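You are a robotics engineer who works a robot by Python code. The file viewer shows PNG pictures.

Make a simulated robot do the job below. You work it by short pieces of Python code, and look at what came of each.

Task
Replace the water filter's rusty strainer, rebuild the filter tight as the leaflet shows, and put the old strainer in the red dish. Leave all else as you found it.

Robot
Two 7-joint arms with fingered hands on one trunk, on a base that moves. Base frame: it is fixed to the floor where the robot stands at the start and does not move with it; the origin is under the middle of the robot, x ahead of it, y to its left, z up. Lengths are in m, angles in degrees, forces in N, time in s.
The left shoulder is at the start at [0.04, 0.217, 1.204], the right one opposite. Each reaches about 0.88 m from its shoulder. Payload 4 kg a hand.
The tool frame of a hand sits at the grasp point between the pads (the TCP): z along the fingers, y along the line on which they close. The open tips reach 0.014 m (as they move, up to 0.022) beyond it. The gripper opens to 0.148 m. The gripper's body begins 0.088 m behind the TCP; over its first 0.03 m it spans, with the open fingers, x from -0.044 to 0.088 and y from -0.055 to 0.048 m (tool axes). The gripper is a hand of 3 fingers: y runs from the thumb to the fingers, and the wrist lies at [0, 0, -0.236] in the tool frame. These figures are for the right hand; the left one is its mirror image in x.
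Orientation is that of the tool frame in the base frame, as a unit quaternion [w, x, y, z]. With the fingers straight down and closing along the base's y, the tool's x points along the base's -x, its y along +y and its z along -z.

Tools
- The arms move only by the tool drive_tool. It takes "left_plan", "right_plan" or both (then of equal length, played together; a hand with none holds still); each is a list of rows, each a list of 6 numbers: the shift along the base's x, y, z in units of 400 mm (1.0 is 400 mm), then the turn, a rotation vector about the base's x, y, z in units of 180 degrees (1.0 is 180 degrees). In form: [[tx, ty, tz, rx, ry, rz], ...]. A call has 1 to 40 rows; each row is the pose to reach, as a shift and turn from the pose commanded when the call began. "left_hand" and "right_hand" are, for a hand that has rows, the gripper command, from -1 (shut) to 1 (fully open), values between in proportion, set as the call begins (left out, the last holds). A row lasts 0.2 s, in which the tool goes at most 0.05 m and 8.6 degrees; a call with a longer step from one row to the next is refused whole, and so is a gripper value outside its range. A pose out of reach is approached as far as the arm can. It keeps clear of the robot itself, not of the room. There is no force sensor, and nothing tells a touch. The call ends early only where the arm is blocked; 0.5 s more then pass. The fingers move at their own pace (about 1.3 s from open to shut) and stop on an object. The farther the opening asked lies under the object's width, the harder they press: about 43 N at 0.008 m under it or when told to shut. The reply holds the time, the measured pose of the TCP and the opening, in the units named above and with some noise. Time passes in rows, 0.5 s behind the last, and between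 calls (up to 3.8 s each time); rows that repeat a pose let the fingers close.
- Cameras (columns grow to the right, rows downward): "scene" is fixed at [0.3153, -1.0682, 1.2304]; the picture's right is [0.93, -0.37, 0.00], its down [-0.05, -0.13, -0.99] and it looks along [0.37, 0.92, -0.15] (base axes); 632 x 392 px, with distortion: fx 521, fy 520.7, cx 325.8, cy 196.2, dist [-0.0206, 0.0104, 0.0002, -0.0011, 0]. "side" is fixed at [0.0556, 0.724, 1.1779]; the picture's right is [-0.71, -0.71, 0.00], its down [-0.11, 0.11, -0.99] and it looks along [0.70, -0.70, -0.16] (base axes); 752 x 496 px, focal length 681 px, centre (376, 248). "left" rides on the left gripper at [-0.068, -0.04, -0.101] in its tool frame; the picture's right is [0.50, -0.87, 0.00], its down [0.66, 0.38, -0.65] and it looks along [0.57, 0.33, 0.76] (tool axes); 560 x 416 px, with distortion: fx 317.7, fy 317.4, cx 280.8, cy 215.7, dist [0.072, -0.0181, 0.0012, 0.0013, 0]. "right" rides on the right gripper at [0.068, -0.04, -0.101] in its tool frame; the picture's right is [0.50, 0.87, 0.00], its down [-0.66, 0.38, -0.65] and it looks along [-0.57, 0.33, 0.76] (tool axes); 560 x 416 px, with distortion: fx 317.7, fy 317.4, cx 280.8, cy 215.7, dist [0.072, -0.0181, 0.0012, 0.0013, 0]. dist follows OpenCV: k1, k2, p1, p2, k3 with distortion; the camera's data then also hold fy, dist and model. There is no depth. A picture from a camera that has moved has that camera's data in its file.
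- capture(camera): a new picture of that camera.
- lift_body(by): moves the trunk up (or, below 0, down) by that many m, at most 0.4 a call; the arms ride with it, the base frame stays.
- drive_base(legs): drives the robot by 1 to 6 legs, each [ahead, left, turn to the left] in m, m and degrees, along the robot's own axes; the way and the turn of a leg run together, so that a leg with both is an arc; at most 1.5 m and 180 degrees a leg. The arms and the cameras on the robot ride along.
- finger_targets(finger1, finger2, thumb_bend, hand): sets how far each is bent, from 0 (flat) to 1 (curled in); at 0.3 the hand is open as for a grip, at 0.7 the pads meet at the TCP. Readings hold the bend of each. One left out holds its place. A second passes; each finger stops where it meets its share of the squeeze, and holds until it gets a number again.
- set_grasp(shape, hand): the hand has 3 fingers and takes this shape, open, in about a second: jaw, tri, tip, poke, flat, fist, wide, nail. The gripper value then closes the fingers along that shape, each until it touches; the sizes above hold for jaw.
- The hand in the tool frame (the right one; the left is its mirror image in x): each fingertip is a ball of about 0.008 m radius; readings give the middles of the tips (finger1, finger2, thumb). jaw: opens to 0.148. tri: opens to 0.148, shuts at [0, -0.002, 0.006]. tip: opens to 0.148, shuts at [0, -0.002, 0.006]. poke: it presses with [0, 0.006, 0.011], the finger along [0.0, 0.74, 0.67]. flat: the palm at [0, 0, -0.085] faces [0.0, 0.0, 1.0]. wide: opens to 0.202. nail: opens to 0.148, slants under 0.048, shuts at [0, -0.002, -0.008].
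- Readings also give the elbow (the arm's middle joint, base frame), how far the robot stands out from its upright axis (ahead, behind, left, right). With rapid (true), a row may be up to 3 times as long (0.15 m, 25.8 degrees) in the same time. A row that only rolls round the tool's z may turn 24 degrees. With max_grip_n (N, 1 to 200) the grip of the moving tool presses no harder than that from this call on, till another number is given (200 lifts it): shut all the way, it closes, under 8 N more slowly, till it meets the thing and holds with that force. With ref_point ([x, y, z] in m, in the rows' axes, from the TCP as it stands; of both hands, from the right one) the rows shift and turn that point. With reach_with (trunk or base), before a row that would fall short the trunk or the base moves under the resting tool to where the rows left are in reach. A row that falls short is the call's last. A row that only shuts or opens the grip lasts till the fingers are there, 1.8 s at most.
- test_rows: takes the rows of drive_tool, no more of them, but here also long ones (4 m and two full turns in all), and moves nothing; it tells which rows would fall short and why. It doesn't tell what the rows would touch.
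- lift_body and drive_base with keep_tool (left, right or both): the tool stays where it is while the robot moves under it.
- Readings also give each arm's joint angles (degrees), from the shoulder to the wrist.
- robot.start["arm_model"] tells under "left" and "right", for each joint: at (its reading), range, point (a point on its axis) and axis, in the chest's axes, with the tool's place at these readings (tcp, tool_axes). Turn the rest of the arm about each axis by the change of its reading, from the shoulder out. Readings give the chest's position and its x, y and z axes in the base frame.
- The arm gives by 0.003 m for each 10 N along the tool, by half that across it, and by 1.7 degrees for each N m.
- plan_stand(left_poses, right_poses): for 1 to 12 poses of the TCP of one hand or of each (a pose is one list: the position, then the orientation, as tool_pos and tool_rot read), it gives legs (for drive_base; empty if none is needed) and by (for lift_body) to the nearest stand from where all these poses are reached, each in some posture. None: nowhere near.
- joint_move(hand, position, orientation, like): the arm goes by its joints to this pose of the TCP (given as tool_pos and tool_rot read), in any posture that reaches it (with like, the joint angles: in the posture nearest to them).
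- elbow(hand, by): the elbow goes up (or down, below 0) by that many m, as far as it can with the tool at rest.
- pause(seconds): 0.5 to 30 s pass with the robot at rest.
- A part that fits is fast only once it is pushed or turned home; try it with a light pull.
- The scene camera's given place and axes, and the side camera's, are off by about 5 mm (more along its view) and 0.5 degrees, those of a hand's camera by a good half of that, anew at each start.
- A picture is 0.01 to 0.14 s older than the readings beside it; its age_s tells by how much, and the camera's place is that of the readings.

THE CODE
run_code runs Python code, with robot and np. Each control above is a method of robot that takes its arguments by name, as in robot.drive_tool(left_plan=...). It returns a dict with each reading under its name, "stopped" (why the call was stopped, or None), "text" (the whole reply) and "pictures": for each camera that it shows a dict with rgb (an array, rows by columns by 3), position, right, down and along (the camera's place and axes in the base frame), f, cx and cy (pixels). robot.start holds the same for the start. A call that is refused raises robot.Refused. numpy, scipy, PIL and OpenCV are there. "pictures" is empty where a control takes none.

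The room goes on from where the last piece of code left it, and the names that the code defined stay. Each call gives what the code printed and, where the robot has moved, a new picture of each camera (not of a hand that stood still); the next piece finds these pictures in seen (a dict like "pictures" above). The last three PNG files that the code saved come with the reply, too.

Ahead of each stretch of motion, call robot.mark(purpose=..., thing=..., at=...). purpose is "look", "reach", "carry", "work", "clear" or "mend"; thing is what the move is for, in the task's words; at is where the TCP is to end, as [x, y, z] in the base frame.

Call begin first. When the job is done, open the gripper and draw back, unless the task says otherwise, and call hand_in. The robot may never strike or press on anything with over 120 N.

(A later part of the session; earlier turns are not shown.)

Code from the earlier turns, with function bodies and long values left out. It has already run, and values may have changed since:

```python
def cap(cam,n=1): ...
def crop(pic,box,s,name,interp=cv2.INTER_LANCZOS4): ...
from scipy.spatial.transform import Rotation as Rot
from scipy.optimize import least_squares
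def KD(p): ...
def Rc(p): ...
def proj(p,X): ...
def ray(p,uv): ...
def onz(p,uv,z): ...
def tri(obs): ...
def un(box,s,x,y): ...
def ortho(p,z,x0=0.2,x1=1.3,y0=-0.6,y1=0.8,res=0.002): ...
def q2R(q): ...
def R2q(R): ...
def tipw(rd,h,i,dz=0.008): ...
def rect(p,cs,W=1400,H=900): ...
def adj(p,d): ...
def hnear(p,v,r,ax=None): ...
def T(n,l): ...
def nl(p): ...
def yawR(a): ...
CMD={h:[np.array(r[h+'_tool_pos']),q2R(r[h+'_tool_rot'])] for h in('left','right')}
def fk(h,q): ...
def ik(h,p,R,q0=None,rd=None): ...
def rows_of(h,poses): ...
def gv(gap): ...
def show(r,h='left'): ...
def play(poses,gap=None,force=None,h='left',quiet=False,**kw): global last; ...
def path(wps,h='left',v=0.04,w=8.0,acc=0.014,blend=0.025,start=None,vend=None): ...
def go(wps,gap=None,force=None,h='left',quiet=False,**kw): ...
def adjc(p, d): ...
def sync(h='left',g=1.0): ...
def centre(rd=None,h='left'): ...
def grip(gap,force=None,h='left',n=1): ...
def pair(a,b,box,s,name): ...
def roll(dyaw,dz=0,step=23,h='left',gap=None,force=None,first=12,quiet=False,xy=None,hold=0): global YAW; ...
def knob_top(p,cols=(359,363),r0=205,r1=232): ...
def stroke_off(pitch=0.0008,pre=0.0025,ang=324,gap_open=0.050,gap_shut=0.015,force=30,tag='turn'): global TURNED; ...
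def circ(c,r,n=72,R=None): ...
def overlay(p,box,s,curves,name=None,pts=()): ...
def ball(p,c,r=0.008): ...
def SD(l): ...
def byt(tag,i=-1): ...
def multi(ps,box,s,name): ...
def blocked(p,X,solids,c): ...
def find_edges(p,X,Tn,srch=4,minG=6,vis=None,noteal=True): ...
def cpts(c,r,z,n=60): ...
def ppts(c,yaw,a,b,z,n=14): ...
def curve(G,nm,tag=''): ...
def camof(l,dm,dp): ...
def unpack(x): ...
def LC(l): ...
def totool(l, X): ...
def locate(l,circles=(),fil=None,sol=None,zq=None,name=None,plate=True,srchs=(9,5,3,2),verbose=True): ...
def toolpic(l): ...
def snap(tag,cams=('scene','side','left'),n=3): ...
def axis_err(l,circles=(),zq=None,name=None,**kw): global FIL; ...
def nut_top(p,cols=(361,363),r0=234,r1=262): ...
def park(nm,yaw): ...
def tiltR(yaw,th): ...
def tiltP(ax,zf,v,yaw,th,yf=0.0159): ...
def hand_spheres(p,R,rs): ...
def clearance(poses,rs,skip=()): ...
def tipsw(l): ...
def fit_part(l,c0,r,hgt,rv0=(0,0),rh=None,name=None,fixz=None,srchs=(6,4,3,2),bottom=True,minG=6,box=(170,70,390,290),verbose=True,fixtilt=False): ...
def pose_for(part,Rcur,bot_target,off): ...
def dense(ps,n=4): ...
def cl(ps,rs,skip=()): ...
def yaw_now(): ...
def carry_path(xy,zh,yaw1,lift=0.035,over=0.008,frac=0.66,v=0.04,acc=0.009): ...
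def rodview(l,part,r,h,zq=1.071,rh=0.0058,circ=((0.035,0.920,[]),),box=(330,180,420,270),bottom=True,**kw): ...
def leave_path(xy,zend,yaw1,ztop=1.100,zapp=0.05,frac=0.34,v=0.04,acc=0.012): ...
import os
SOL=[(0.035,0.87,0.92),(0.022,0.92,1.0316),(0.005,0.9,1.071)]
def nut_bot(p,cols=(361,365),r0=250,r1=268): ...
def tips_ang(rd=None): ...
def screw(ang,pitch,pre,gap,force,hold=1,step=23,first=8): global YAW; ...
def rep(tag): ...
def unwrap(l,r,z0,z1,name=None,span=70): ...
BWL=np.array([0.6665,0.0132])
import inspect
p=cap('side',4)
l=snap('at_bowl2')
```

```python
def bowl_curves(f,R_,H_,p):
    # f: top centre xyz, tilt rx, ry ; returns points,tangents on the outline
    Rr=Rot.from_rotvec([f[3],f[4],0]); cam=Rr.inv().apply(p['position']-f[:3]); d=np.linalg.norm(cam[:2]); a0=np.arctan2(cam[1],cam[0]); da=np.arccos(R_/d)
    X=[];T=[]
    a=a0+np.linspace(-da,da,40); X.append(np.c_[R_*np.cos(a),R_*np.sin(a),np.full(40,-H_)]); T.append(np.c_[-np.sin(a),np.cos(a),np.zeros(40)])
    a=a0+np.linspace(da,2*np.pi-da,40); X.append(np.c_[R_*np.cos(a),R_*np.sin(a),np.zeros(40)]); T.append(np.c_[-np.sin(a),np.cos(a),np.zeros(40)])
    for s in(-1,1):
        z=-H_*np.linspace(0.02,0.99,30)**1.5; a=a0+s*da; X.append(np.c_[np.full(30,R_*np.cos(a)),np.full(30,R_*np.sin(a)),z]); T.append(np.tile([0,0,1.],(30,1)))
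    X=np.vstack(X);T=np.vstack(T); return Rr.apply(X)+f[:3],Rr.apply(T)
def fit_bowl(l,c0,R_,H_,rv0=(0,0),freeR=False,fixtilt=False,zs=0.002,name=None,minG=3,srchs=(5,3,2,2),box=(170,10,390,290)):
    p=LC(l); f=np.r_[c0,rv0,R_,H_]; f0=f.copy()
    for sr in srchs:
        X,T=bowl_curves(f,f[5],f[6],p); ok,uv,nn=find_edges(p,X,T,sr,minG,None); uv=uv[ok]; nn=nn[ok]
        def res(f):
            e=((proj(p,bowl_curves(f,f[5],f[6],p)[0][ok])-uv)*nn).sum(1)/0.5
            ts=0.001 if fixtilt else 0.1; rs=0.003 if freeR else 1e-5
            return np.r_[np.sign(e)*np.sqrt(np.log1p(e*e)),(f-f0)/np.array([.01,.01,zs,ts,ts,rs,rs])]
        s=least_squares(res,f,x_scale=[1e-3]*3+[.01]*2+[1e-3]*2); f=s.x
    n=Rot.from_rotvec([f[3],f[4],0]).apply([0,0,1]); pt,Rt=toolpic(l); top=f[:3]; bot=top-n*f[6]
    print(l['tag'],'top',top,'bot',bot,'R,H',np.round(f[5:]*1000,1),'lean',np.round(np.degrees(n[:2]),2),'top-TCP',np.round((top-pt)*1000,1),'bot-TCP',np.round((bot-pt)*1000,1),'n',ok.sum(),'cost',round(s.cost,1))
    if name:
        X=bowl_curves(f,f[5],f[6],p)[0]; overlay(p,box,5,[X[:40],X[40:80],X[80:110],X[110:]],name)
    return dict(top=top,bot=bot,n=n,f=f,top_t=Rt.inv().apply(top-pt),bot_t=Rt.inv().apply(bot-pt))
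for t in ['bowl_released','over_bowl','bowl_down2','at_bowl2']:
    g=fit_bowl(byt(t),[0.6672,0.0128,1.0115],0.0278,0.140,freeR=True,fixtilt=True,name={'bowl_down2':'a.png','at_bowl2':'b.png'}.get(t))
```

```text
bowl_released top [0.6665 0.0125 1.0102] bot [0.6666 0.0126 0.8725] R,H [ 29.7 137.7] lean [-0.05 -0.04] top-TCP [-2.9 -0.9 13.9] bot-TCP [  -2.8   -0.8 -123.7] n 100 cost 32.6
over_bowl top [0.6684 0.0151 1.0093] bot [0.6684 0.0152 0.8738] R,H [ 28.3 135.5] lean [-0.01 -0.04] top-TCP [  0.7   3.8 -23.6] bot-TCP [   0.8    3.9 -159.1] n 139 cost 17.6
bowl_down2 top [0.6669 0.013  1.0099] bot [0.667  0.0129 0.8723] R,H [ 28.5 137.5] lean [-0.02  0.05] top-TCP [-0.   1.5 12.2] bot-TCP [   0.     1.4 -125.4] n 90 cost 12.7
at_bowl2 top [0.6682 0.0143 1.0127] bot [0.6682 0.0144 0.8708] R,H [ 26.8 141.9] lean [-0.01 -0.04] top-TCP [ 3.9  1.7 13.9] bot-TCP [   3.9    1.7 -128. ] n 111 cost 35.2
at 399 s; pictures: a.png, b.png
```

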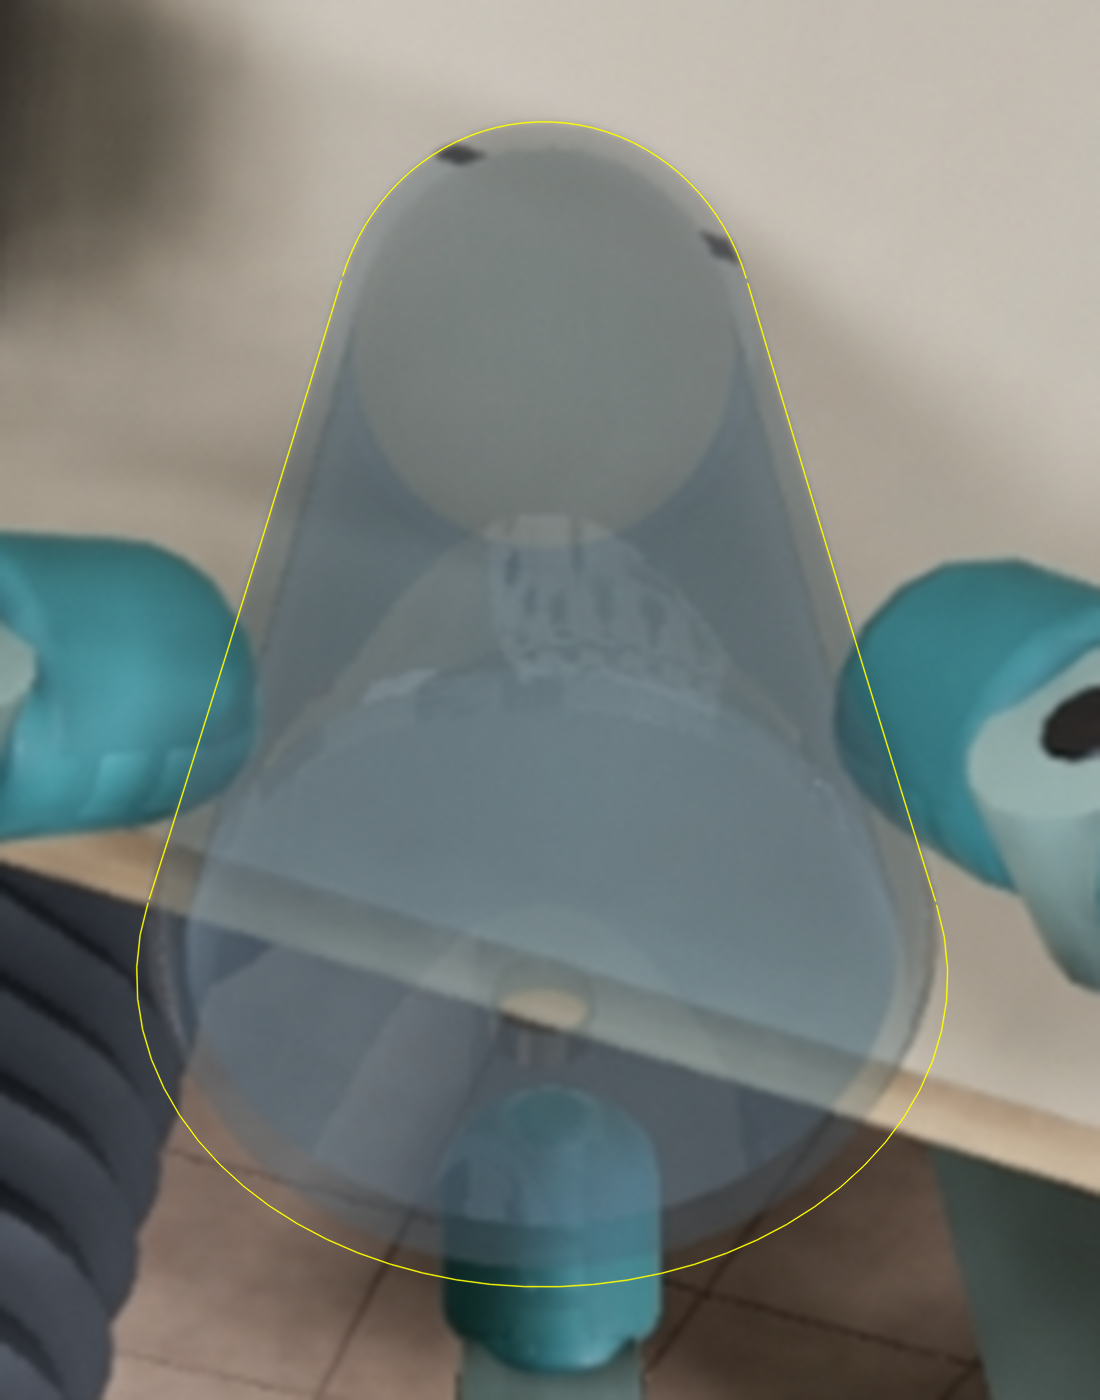

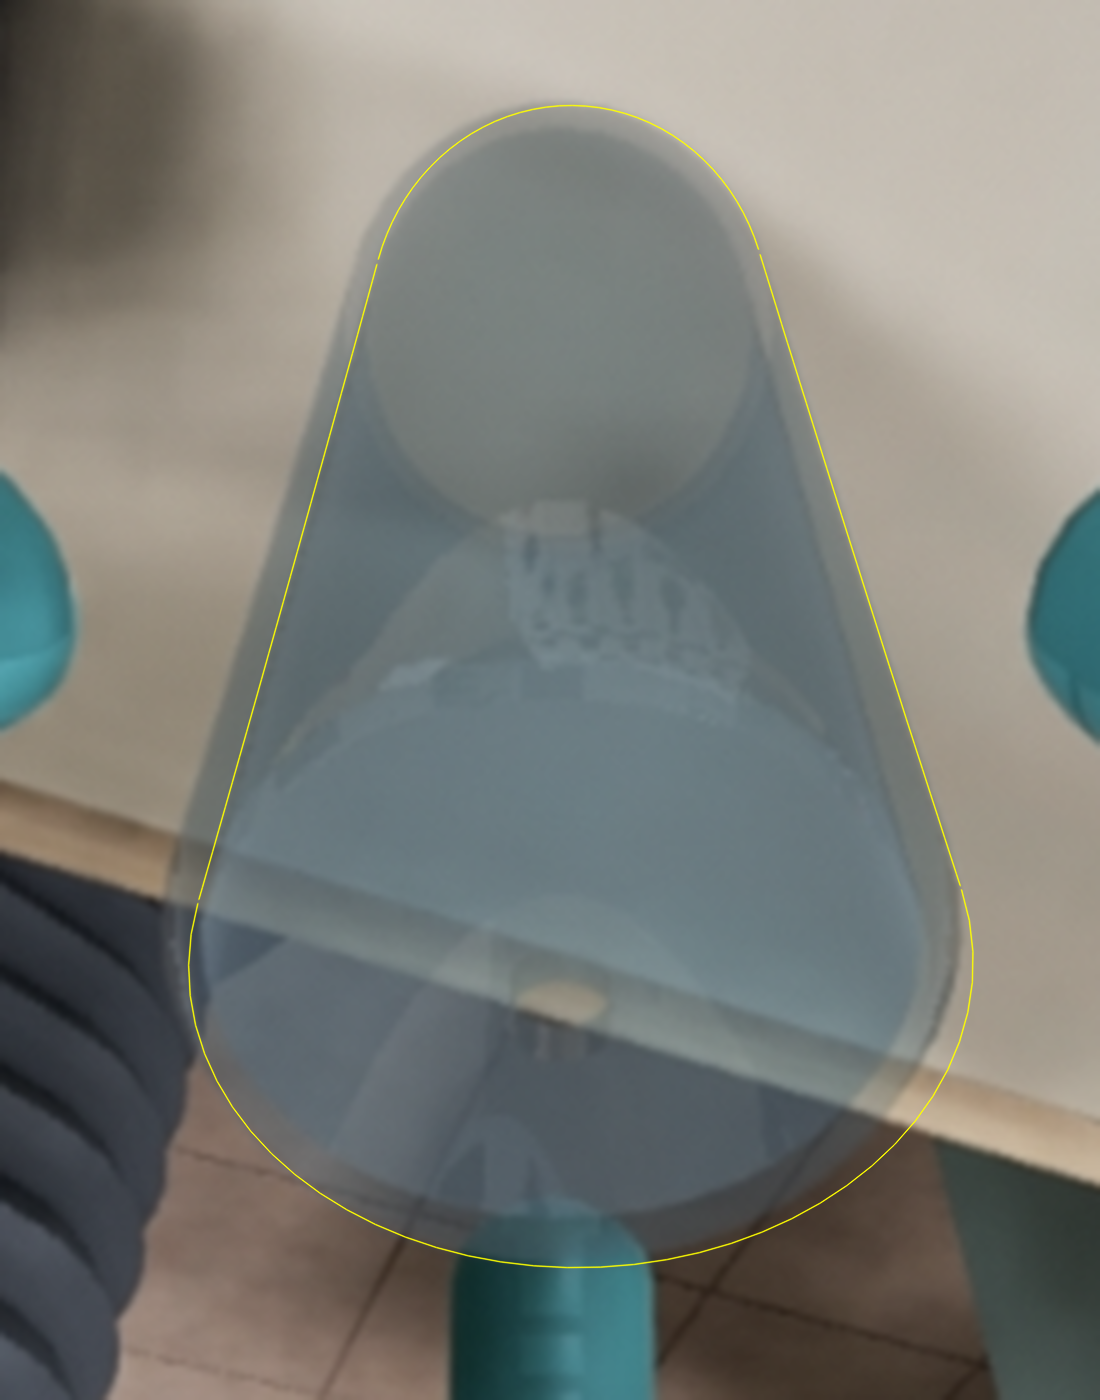

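```python
robot.mark(purpose='reach',thing='clear bowl',at=[0.6670,0.0142,0.9955])
play([(np.array([0.6670,0.0142,0.9955]),yawR(75))],gap=0.064,force=25)
grip(0.040,25)
l=snap('grip_bowl2'); print(toolpic(l)[0]); centre()
multi([byt('bowl_down2')['left'],l['left']],(170,20,390,290),3,'d.png')
def fit_bowl_bot(l,c0=None,name='b.png',zs=0.0015):
    # the bottom rim's outer circle and the side lines
    pt,Rt=toolpic(l); c0=pt+Rt.apply([0,0,-0.0125]) if c0 is None else c0
    return fit_bowl(l,c0,0.0285,0.1385,zs=zs,name=name,srchs=(3,2,2))
g0=fit_bowl_bot(byt('bowl_down2'),name=None); g=fit_bowl_bot(l)
```

```text
t 399.3 stop None pos [0.6667 0.0121 0.9972] err mm [-0.3 -2.1  1.7] rot err [ 0.   0.3 -0.3] gap 0.0653 bend [0.53, 0.53, 0.52]
  q [97.3, 11.5, -96.3, 79.6, -115.2, 104.8, 19.5] tips [[-0.0348, 0.019, 0.0047], [0.0336, 0.0202, 0.0058], [0.0003, -0.04, 0.0057]]
t 399.9 stop None pos [0.6668 0.0121 0.9969] err mm [-0.2 -2.1  1.4] rot err [ 0.   0.3 -0.3] gap 0.0551 bend [0.57, 0.57, 0.55]
  q [97.3, 11.5, -96.3, 79.6, -115.2, 104.8, 19.5] tips [[-0.0289, 0.0176, 0.0052], [0.0278, 0.0147, 0.0043], [-0.0011, -0.0342, 0.0053]]
[0.6681 0.0117 0.9977]
  centre tool mm [-1.4 -1.   4.9] R mm 25.2 world [0.6681 0.0132 0.992 ]
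bowl_down2 top [0.6669 0.0131 1.0114] bot [0.6671 0.013  0.8729] R,H [ 28.5 138.5] lean [-0.08  0.04] top-TCP [-0.   1.6 13.7] bot-TCP [   0.1    1.5 -124.8] n 94 cost 14.6
grip_bowl2 top [0.6685 0.0125 1.009 ] bot [0.6679 0.0125 0.8705] R,H [ 28.5 138.5] lean [ 0.24 -0.01] top-TCP [ 0.4  0.8 11.3] bot-TCP [  -0.2    0.8 -127.2] n 114 cost 29.5
at 400 s; pictures: scene, left, side, d.png, b.png
```

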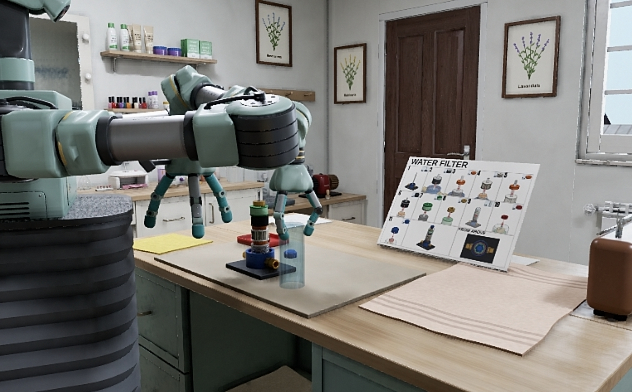

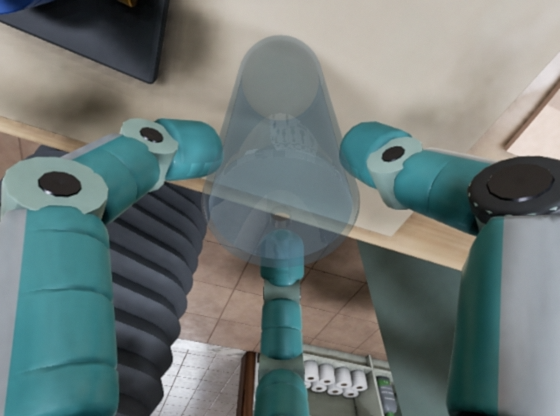

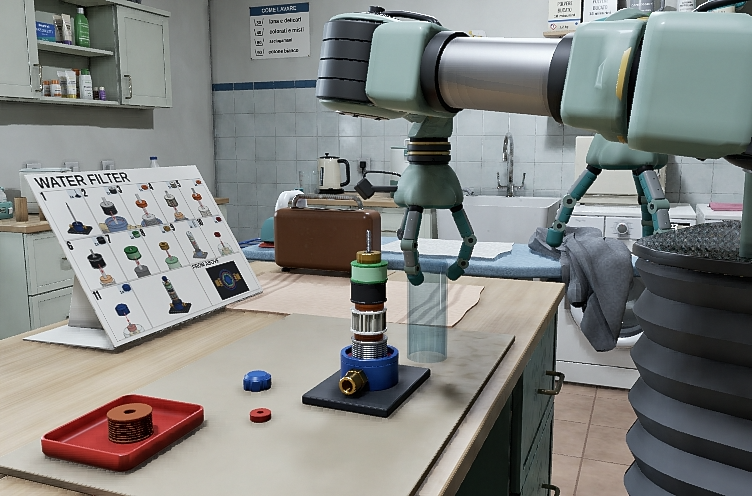

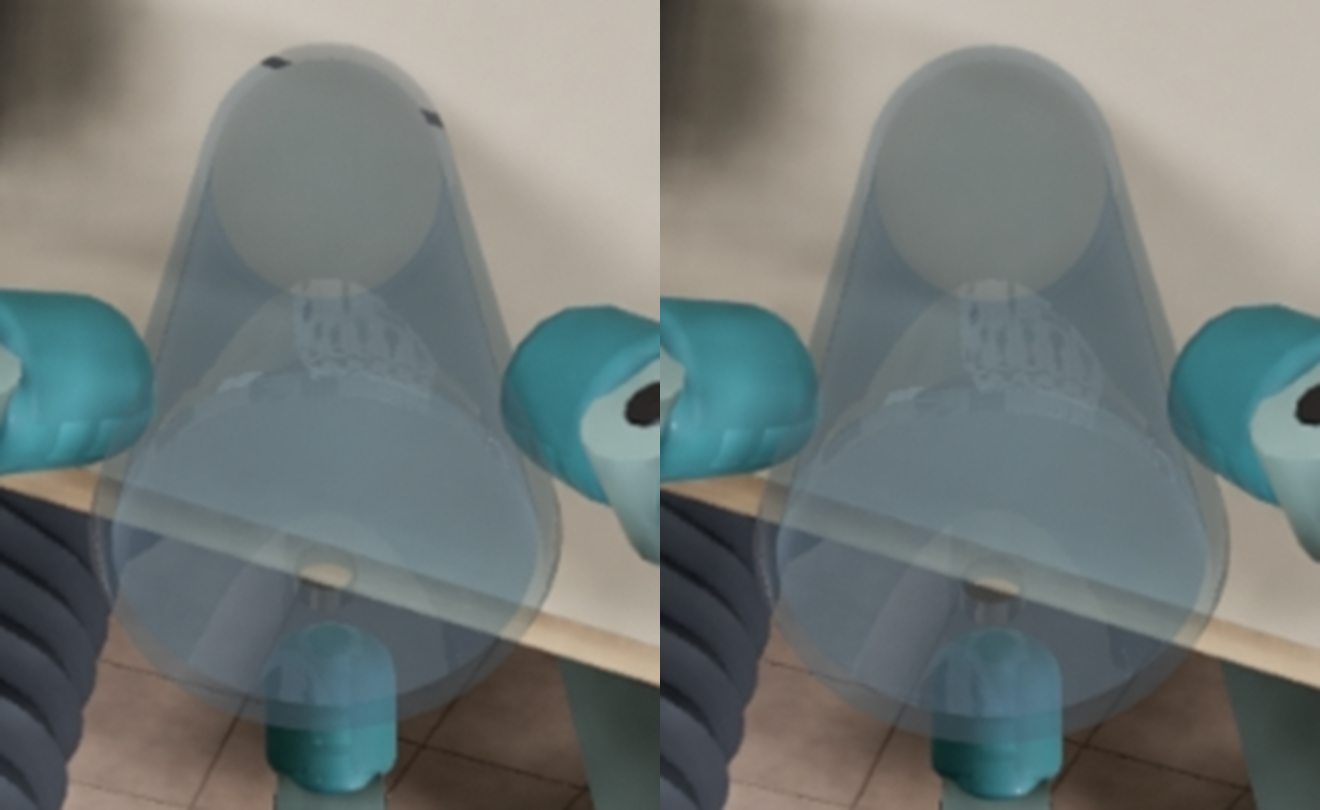

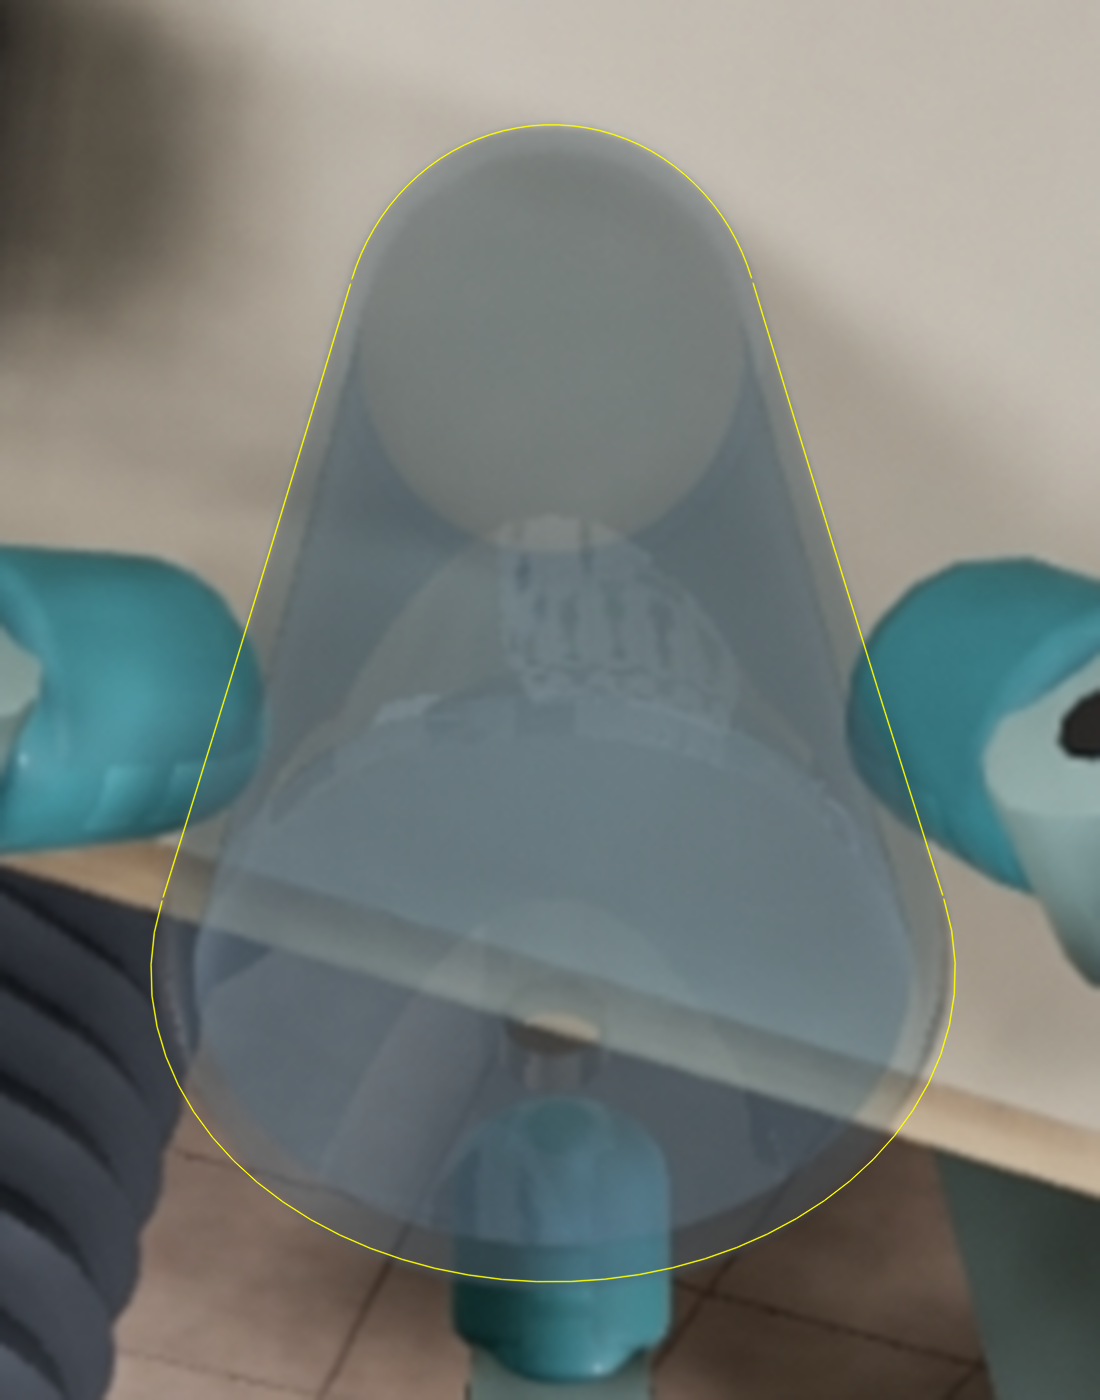

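```python
P0=CMD['left'][0].copy(); AXB=np.array([0.6328,0.1640])
ps=path([(P0+[0,0.002,0.09],yawR(75)),(np.r_[P0[:2]+(AXB-P0[:2])*0.45,1.222],yawR(75)),(np.r_[AXB,1.222],yawR(75)),(np.r_[AXB,1.205],yawR(75))],v=0.04,acc=0.009,vend=0.007,blend=0.04)
for p_,R_ in ps:
    print(np.round(p_,4),'dist to rod',round(np.linalg.norm(p_[:2]-AXB),3),'bottom',round(p_[2]-0.125,3))
print(robot.test_rows(left_plan=rows_of('left',ps))['text'][:400])
```

```text
[0.667  0.0143 1.0013] dist to rod 0.154 bottom 0.876
[0.667  0.0146 1.0154] dist to rod 0.153 bottom 0.89
[0.667  0.0151 1.0377] dist to rod 0.153 bottom 0.913
[0.6667 0.0171 1.068 ] dist to rod 0.151 bottom 0.943
[0.6648 0.0257 1.1028] dist to rod 0.142 bottom 0.978
[0.6613 0.0405 1.1361] dist to rod 0.127 bottom 1.011
[0.6576 0.0563 1.1691] dist to rod 0.111 bottom 1.044
[0.6536 0.073  1.2007] dist to rod 0.093 bottom 1.076
[0.6479 0.0978 1.2188] dist to rod 0.068 bottom 1.094
[0.6416 0.1253 1.222 ] dist to rod 0.04 bottom 1.097
[0.6363 0.1486 1.222 ] dist to rod 0.016 bottom 1.097
[0.6331 0.1628 1.2192] dist to rod 0.001 bottom 1.094
[0.6328 0.164  1.2095] dist to rod 0.0 bottom 1.085
[0.6328 0.164  1.205 ] dist to rod 0.0 bottom 1.08
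every row is in reach
left fingertips at the last pose, as now bent (base frame): [[0.624, 0.195, 1.201], [0.611, 0.14, 1.201], [0.666, 0.154, 1.201]]
at 400 s; pictures: scene, side
```

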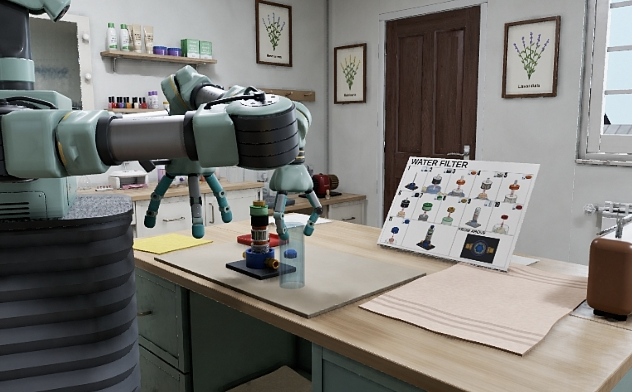

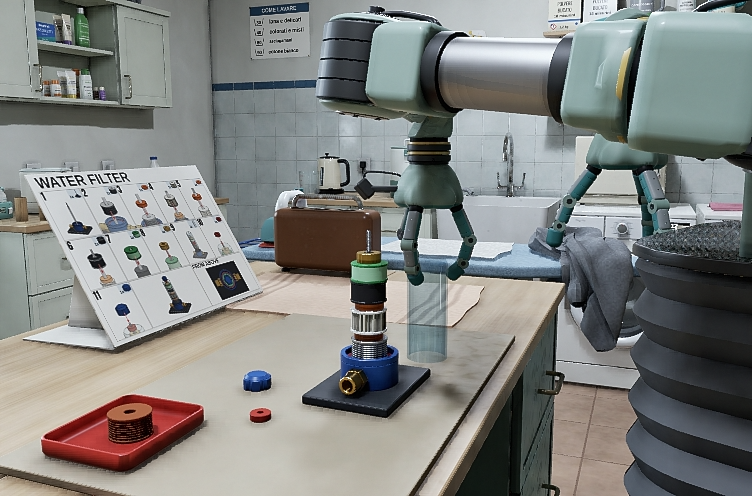

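```python
ps=path([(P0+[0,0.002,0.09],yawR(75)),(np.r_[P0[:2]+(AXB-P0[:2])*0.45,1.224],yawR(75)),(np.r_[AXB,1.224],yawR(75)),(np.r_[AXB,1.167],yawR(75))],v=0.04,acc=0.009,vend=0.006,blend=0.03)
for p_,R_ in ps[7:]:
    print(np.round(p_,4),'dist to rod',round(np.linalg.norm(p_[:2]-AXB),3),'bottom',round(p_[2]-0.125,3))
ok=all((p_[2]-0.125>1.083) or np.linalg.norm(p_[:2]-AXB)<0.008 or np.linalg.norm(p_[:2]-AXB)>0.07 for p_,R_ in ps); print(ok)
if ok:
    robot.mark(purpose='carry',thing='clear bowl',at=[AXB[0],AXB[1],1.039])
    play(ps)
    l=snap('bowl_over'); g=fit_bowl_bot(l)
    f,A=locate(l,[(0.035,0.920,[])],zq=1.04,name='a.png')
    overlay(SD(l),(320,110,430,300),7,[],'c.png')
```

```text
[0.6522 0.0791 1.2119] dist to rod 0.087 bottom 1.087
[0.6452 0.1098 1.224 ] dist to rod 0.056 bottom 1.099
[0.6378 0.1423 1.2239] dist to rod 0.022 bottom 1.099
[0.6337 0.1601 1.2146] dist to rod 0.004 bottom 1.09
[0.6328 0.164  1.1969] dist to rod 0.0 bottom 1.072
[0.6328 0.164  1.1811] dist to rod 0.0 bottom 1.056
[0.6328 0.164  1.1711] dist to rod 0.0 bottom 1.046
[0.6328 0.164  1.167 ] dist to rod 0.0 bottom 1.042
True
t 403.9 stop None pos [0.6336 0.1647 1.1696] err mm [0.8 0.7 2.6] rot err [ 0.1  0.2 -0.3] gap 0.055 bend [0.56, 0.57, 0.55]
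  q [118.4, 31.4, -97.8, 88.8, -107.5, 121.0, 0.8] tips [[-0.0289, 0.0176, 0.0052], [0.0278, 0.016, 0.0051], [-0.0011, -0.0342, 0.0053]]
bowl_over top [0.6342 0.1658 1.1803] bot [0.6346 0.1657 1.0418] R,H [ 28.5 138.5] lean [-0.16  0.01] top-TCP [-0.1  0.9 11.8] bot-TCP [   0.3    0.9 -126.7] n 89 cost 31.3
bowl_over axis [0.6333 0.1632] axis-TCP mm [-0.3 -1.5] in tool [ 1.7 -0.7] yaw 21.3 dz 0.7 n [23, 30] cost 21.1
at 404 s; pictures: scene, left, side, b.png, a.png, c.png
```

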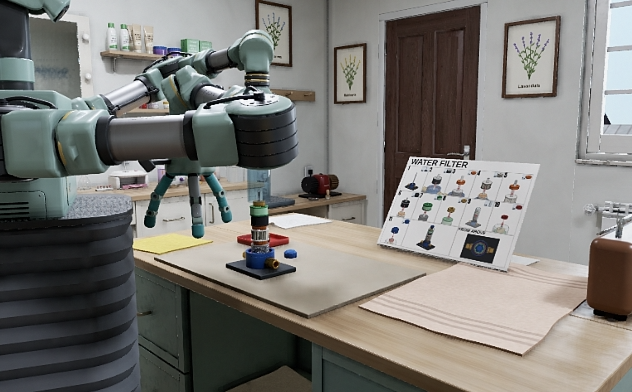

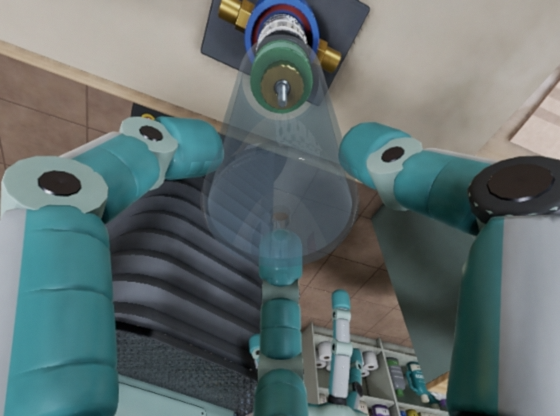

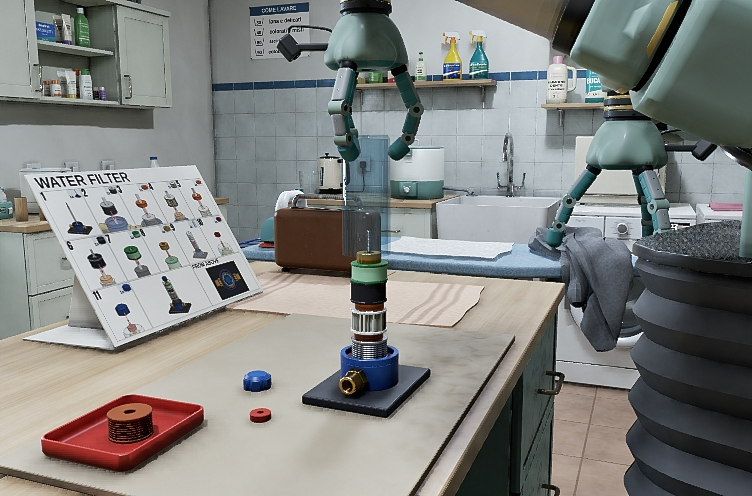

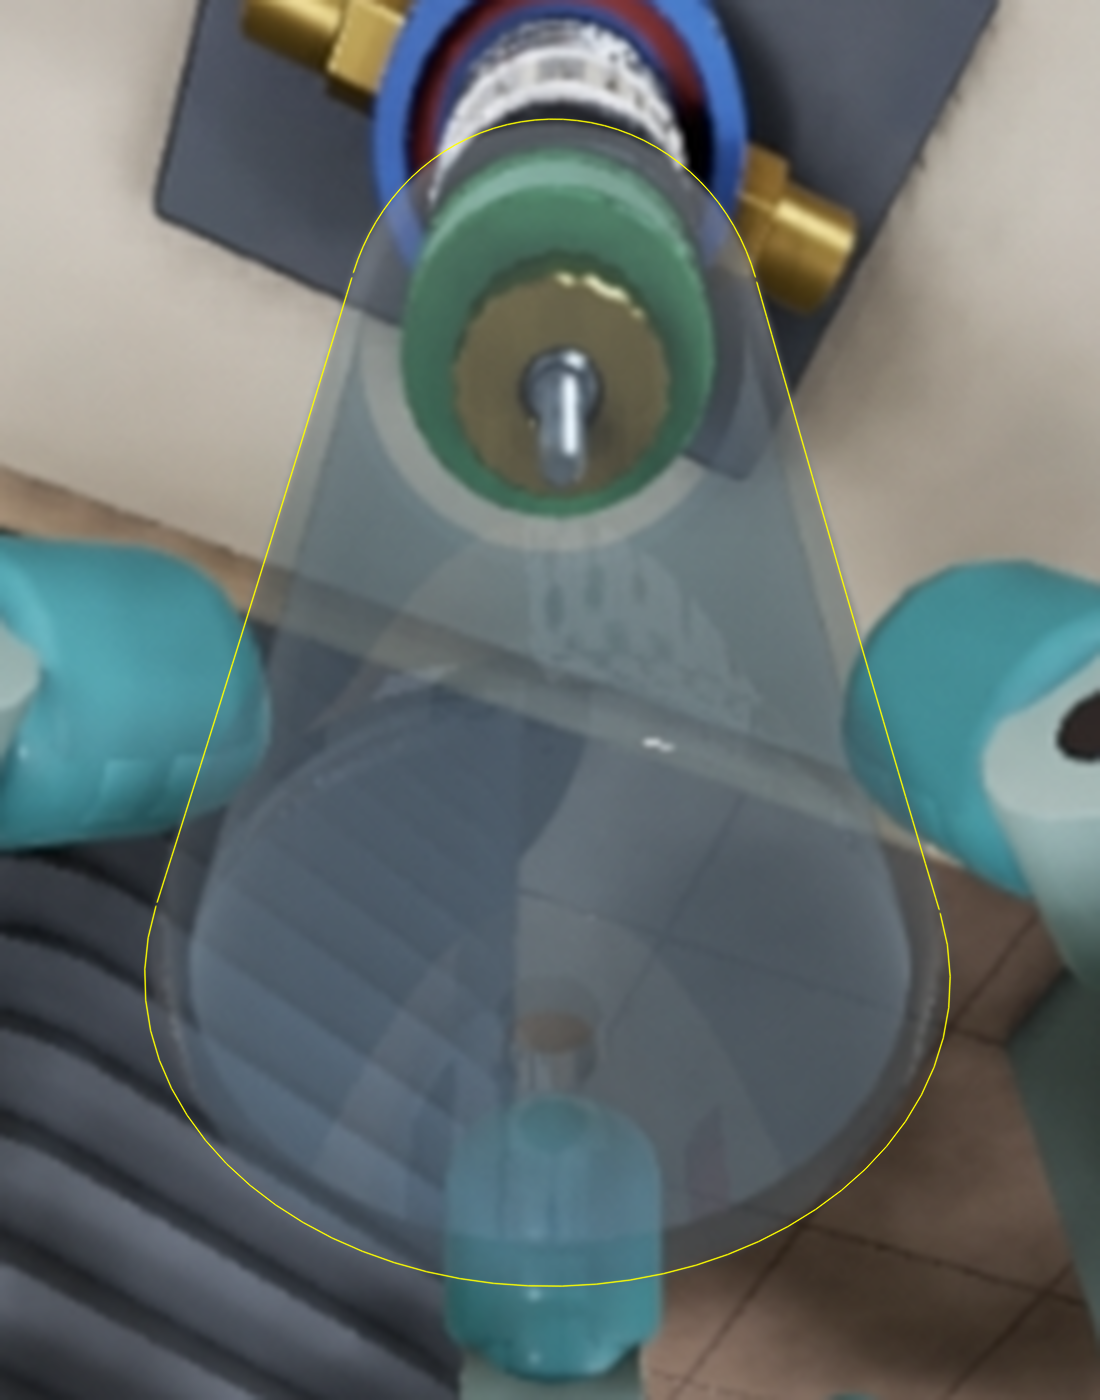

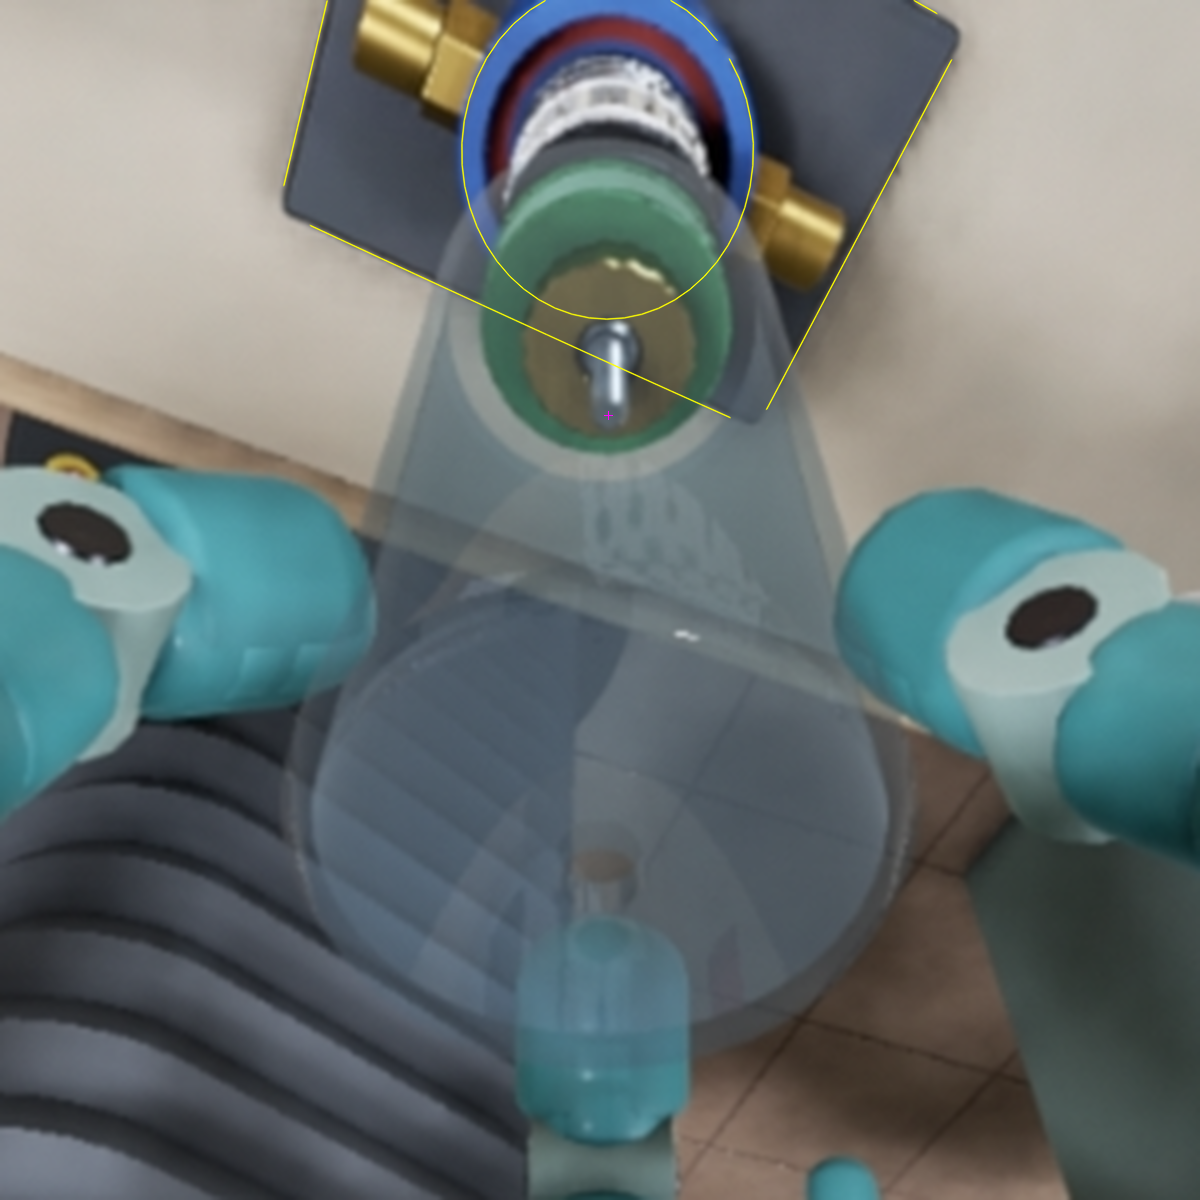

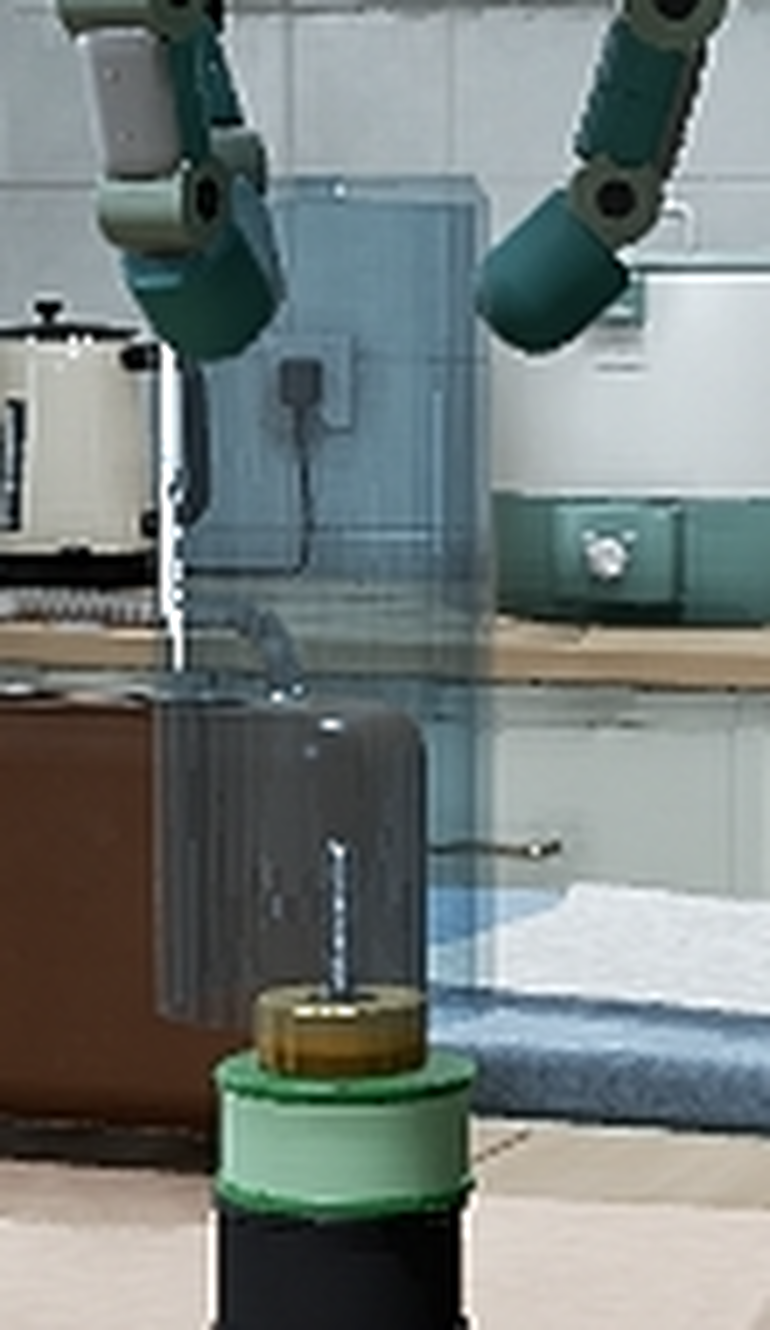

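```python
go([(np.array([0.6311,0.1614,1.162]),yawR(75))],v=0.01,acc=0.006)
l=snap('bowl_over2'); g=fit_bowl_bot(l)
f,A=locate(l,[(0.035,0.920,[])],zq=1.04)
print('rod-bot',np.round((A-g['bot'])[:2]*1000,1))
overlay(SD(l),(330,200,410,300),10,[],'c.png')
```

```text
t 404.7 stop None pos [0.632  0.1602 1.1627] err mm [ 0.9 -1.2  0.7] rot err [ 0.1  0.2 -0.3] gap 0.055 bend [0.56, 0.57, 0.55]
  q [117.7, 31.5, -97.3, 90.0, -107.6, 120.3, 2.5] tips [[-0.0289, 0.0176, 0.0052], [0.0278, 0.016, 0.0051], [-0.0011, -0.0342, 0.0053]]
bowl_over2 top [0.6326 0.1613 1.1745] bot [0.6326 0.1611 1.036 ] R,H [ 28.5 138.5] lean [0.01 0.12] top-TCP [ 0.2  1.1 11.8] bot-TCP [   0.2    0.8 -126.7] n 91 cost 28.1
bowl_over2 axis [0.6344 0.1622] axis-TCP mm [2.4 2. ] in tool [-2.5 -2.3] yaw 21.4 dz 0.6 n [23, 23] cost 14.2
rod-bot [1.8 1.1]
at 405 s; pictures: scene, left, side, b.png, c.png
```

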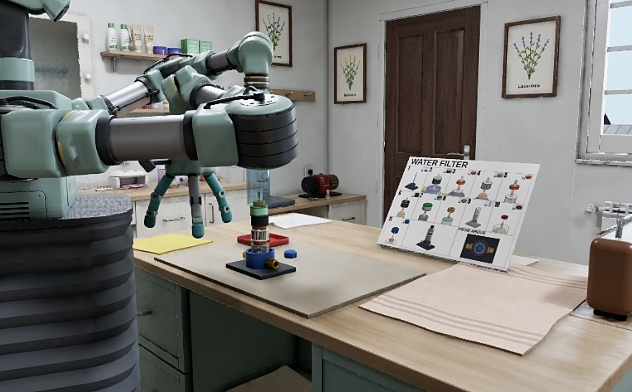

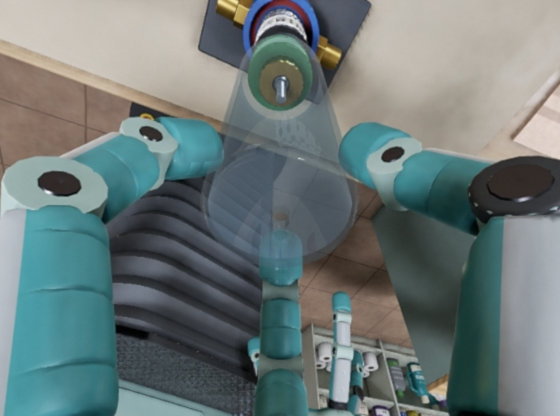

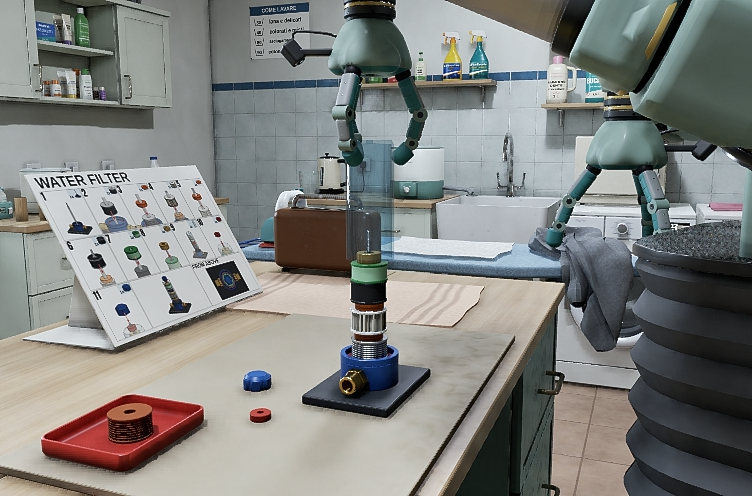

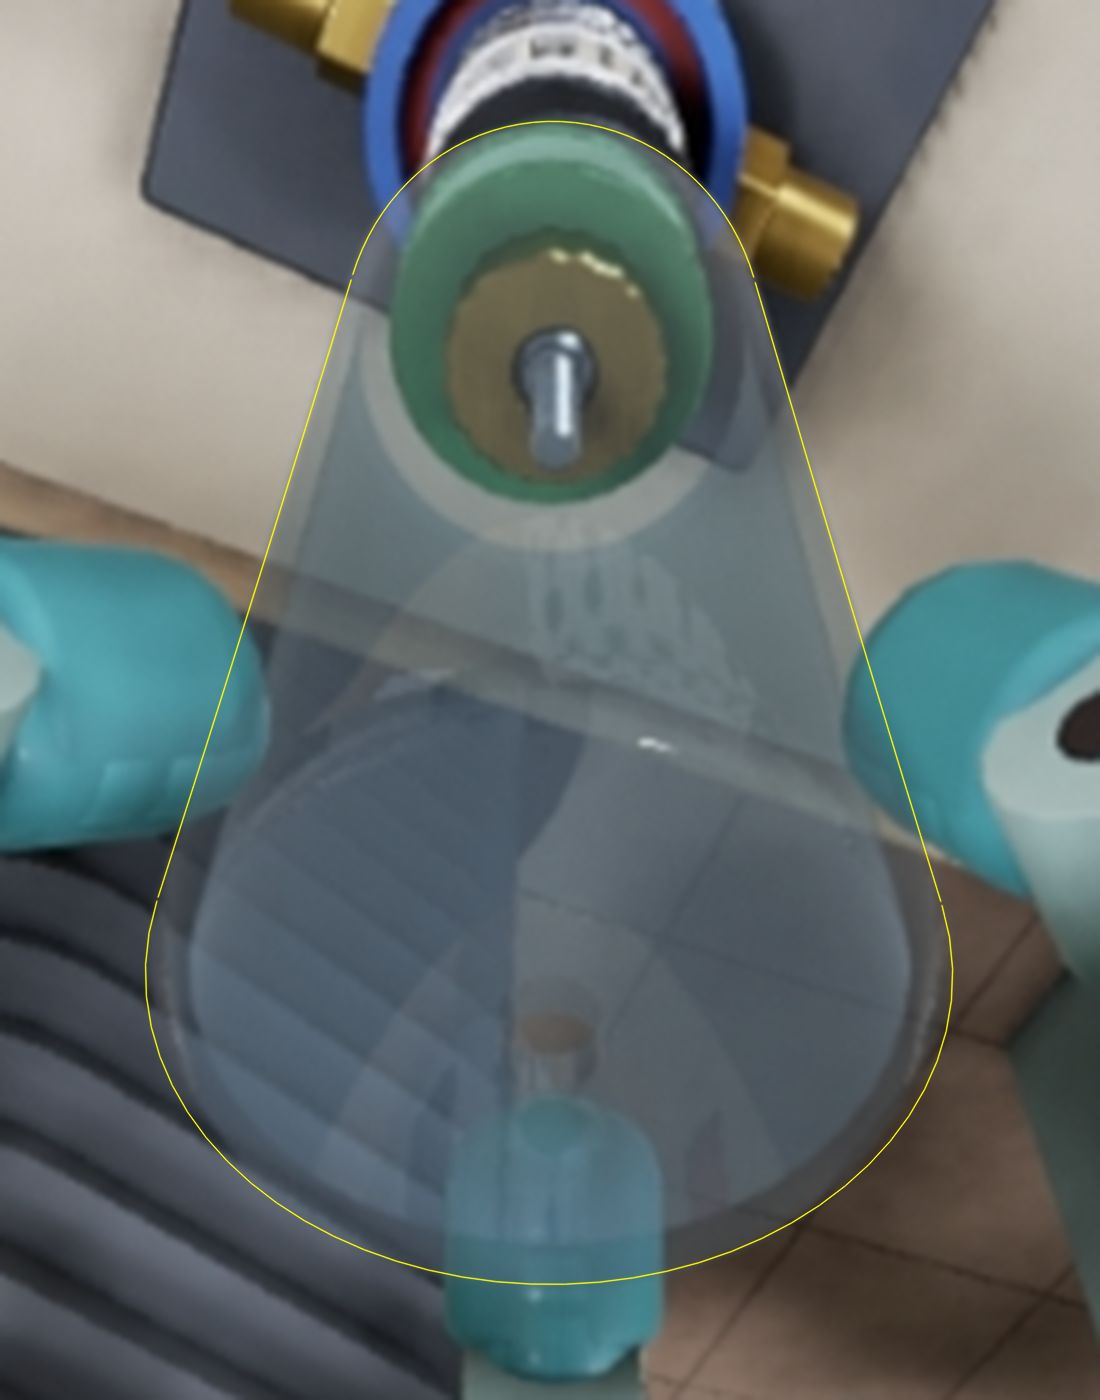

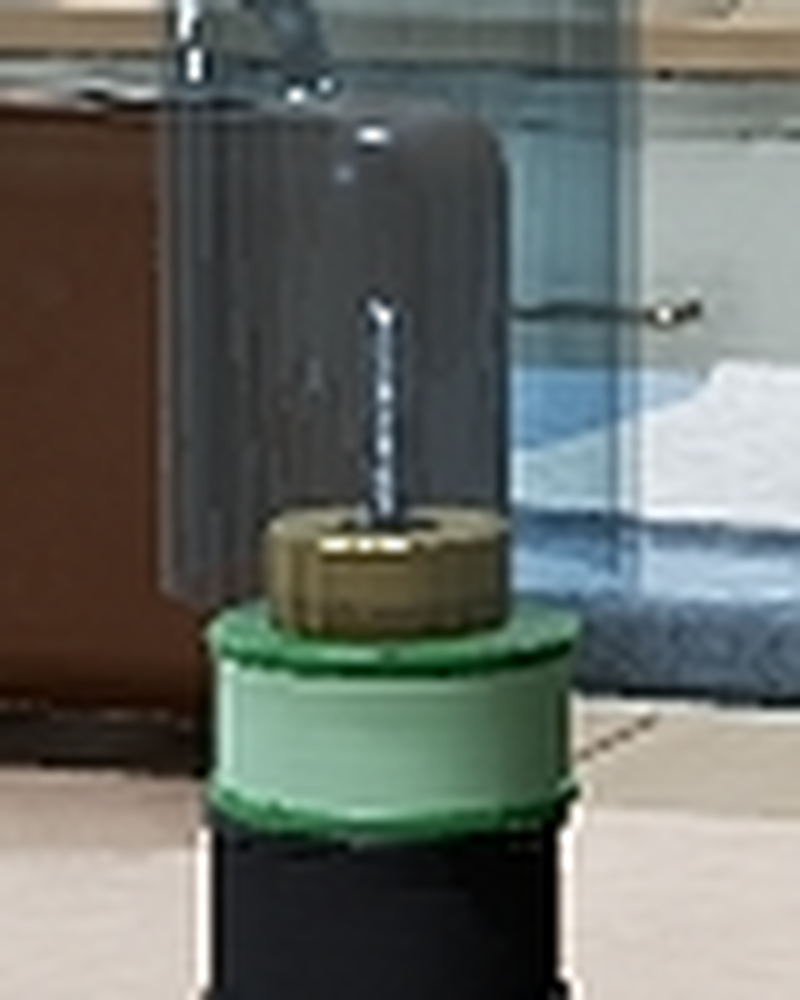

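```python
go([(np.array([0.6315,0.1622,1.145]),yawR(75)),(np.array([0.6319,0.1629,1.066]),yawR(75))],v=0.016,acc=0.005,vend=0.005)
l=snap('bowl_low'); g=fit_bowl_bot(l,name=None)
f,A=locate(l,[(0.035,0.920,[])],zq=1.071); f2,A2=locate(l,[(0.035,0.920,[])],zq=0.93,verbose=False)
print('rod-top',np.round((A-g['top'])[:2]*1000,1),'rod-bot',np.round((A2-g['bot'])[:2]*1000,1))
multi([byt('lift_bowl')['left'],l['left']],(190,10,370,280),4,'b.png')
multi([byt('lift_bowl')['side'],l['side']],(325,205,415,385),7,'c.png')
```

```text
t 406.9 stop None pos [0.6342 0.1627 1.0666] err mm [ 2.3 -0.2  0.6] rot err [ 0.1  0.2 -0.3] gap 0.055 bend [0.56, 0.57, 0.55]
  q [106.8, 34.1, -97.1, 97.2, -111.8, 110.5, 11.6] tips [[-0.0289, 0.0176, 0.0052], [0.0278, 0.016, 0.0051], [-0.0011, -0.0342, 0.0053]]
bowl_low top [0.6354 0.1638 1.079 ] bot [0.6356 0.1641 0.9405] R,H [ 28.5 138.5] lean [-0.05 -0.11] top-TCP [ 0.3  1.  13.7] bot-TCP [   0.4    1.3 -124.8] n 83 cost 25.1
bowl_low axis [0.6346 0.1637] axis-TCP mm [0.4 1. ] in tool [-1.1 -0.1] yaw 21.5 dz -0.4 n [28, 35] cost 22.5
rod-top [-0.8 -0.1] rod-bot [-1.  -0.4]
at 407 s; pictures: scene, left, side, b.png, c.png
```

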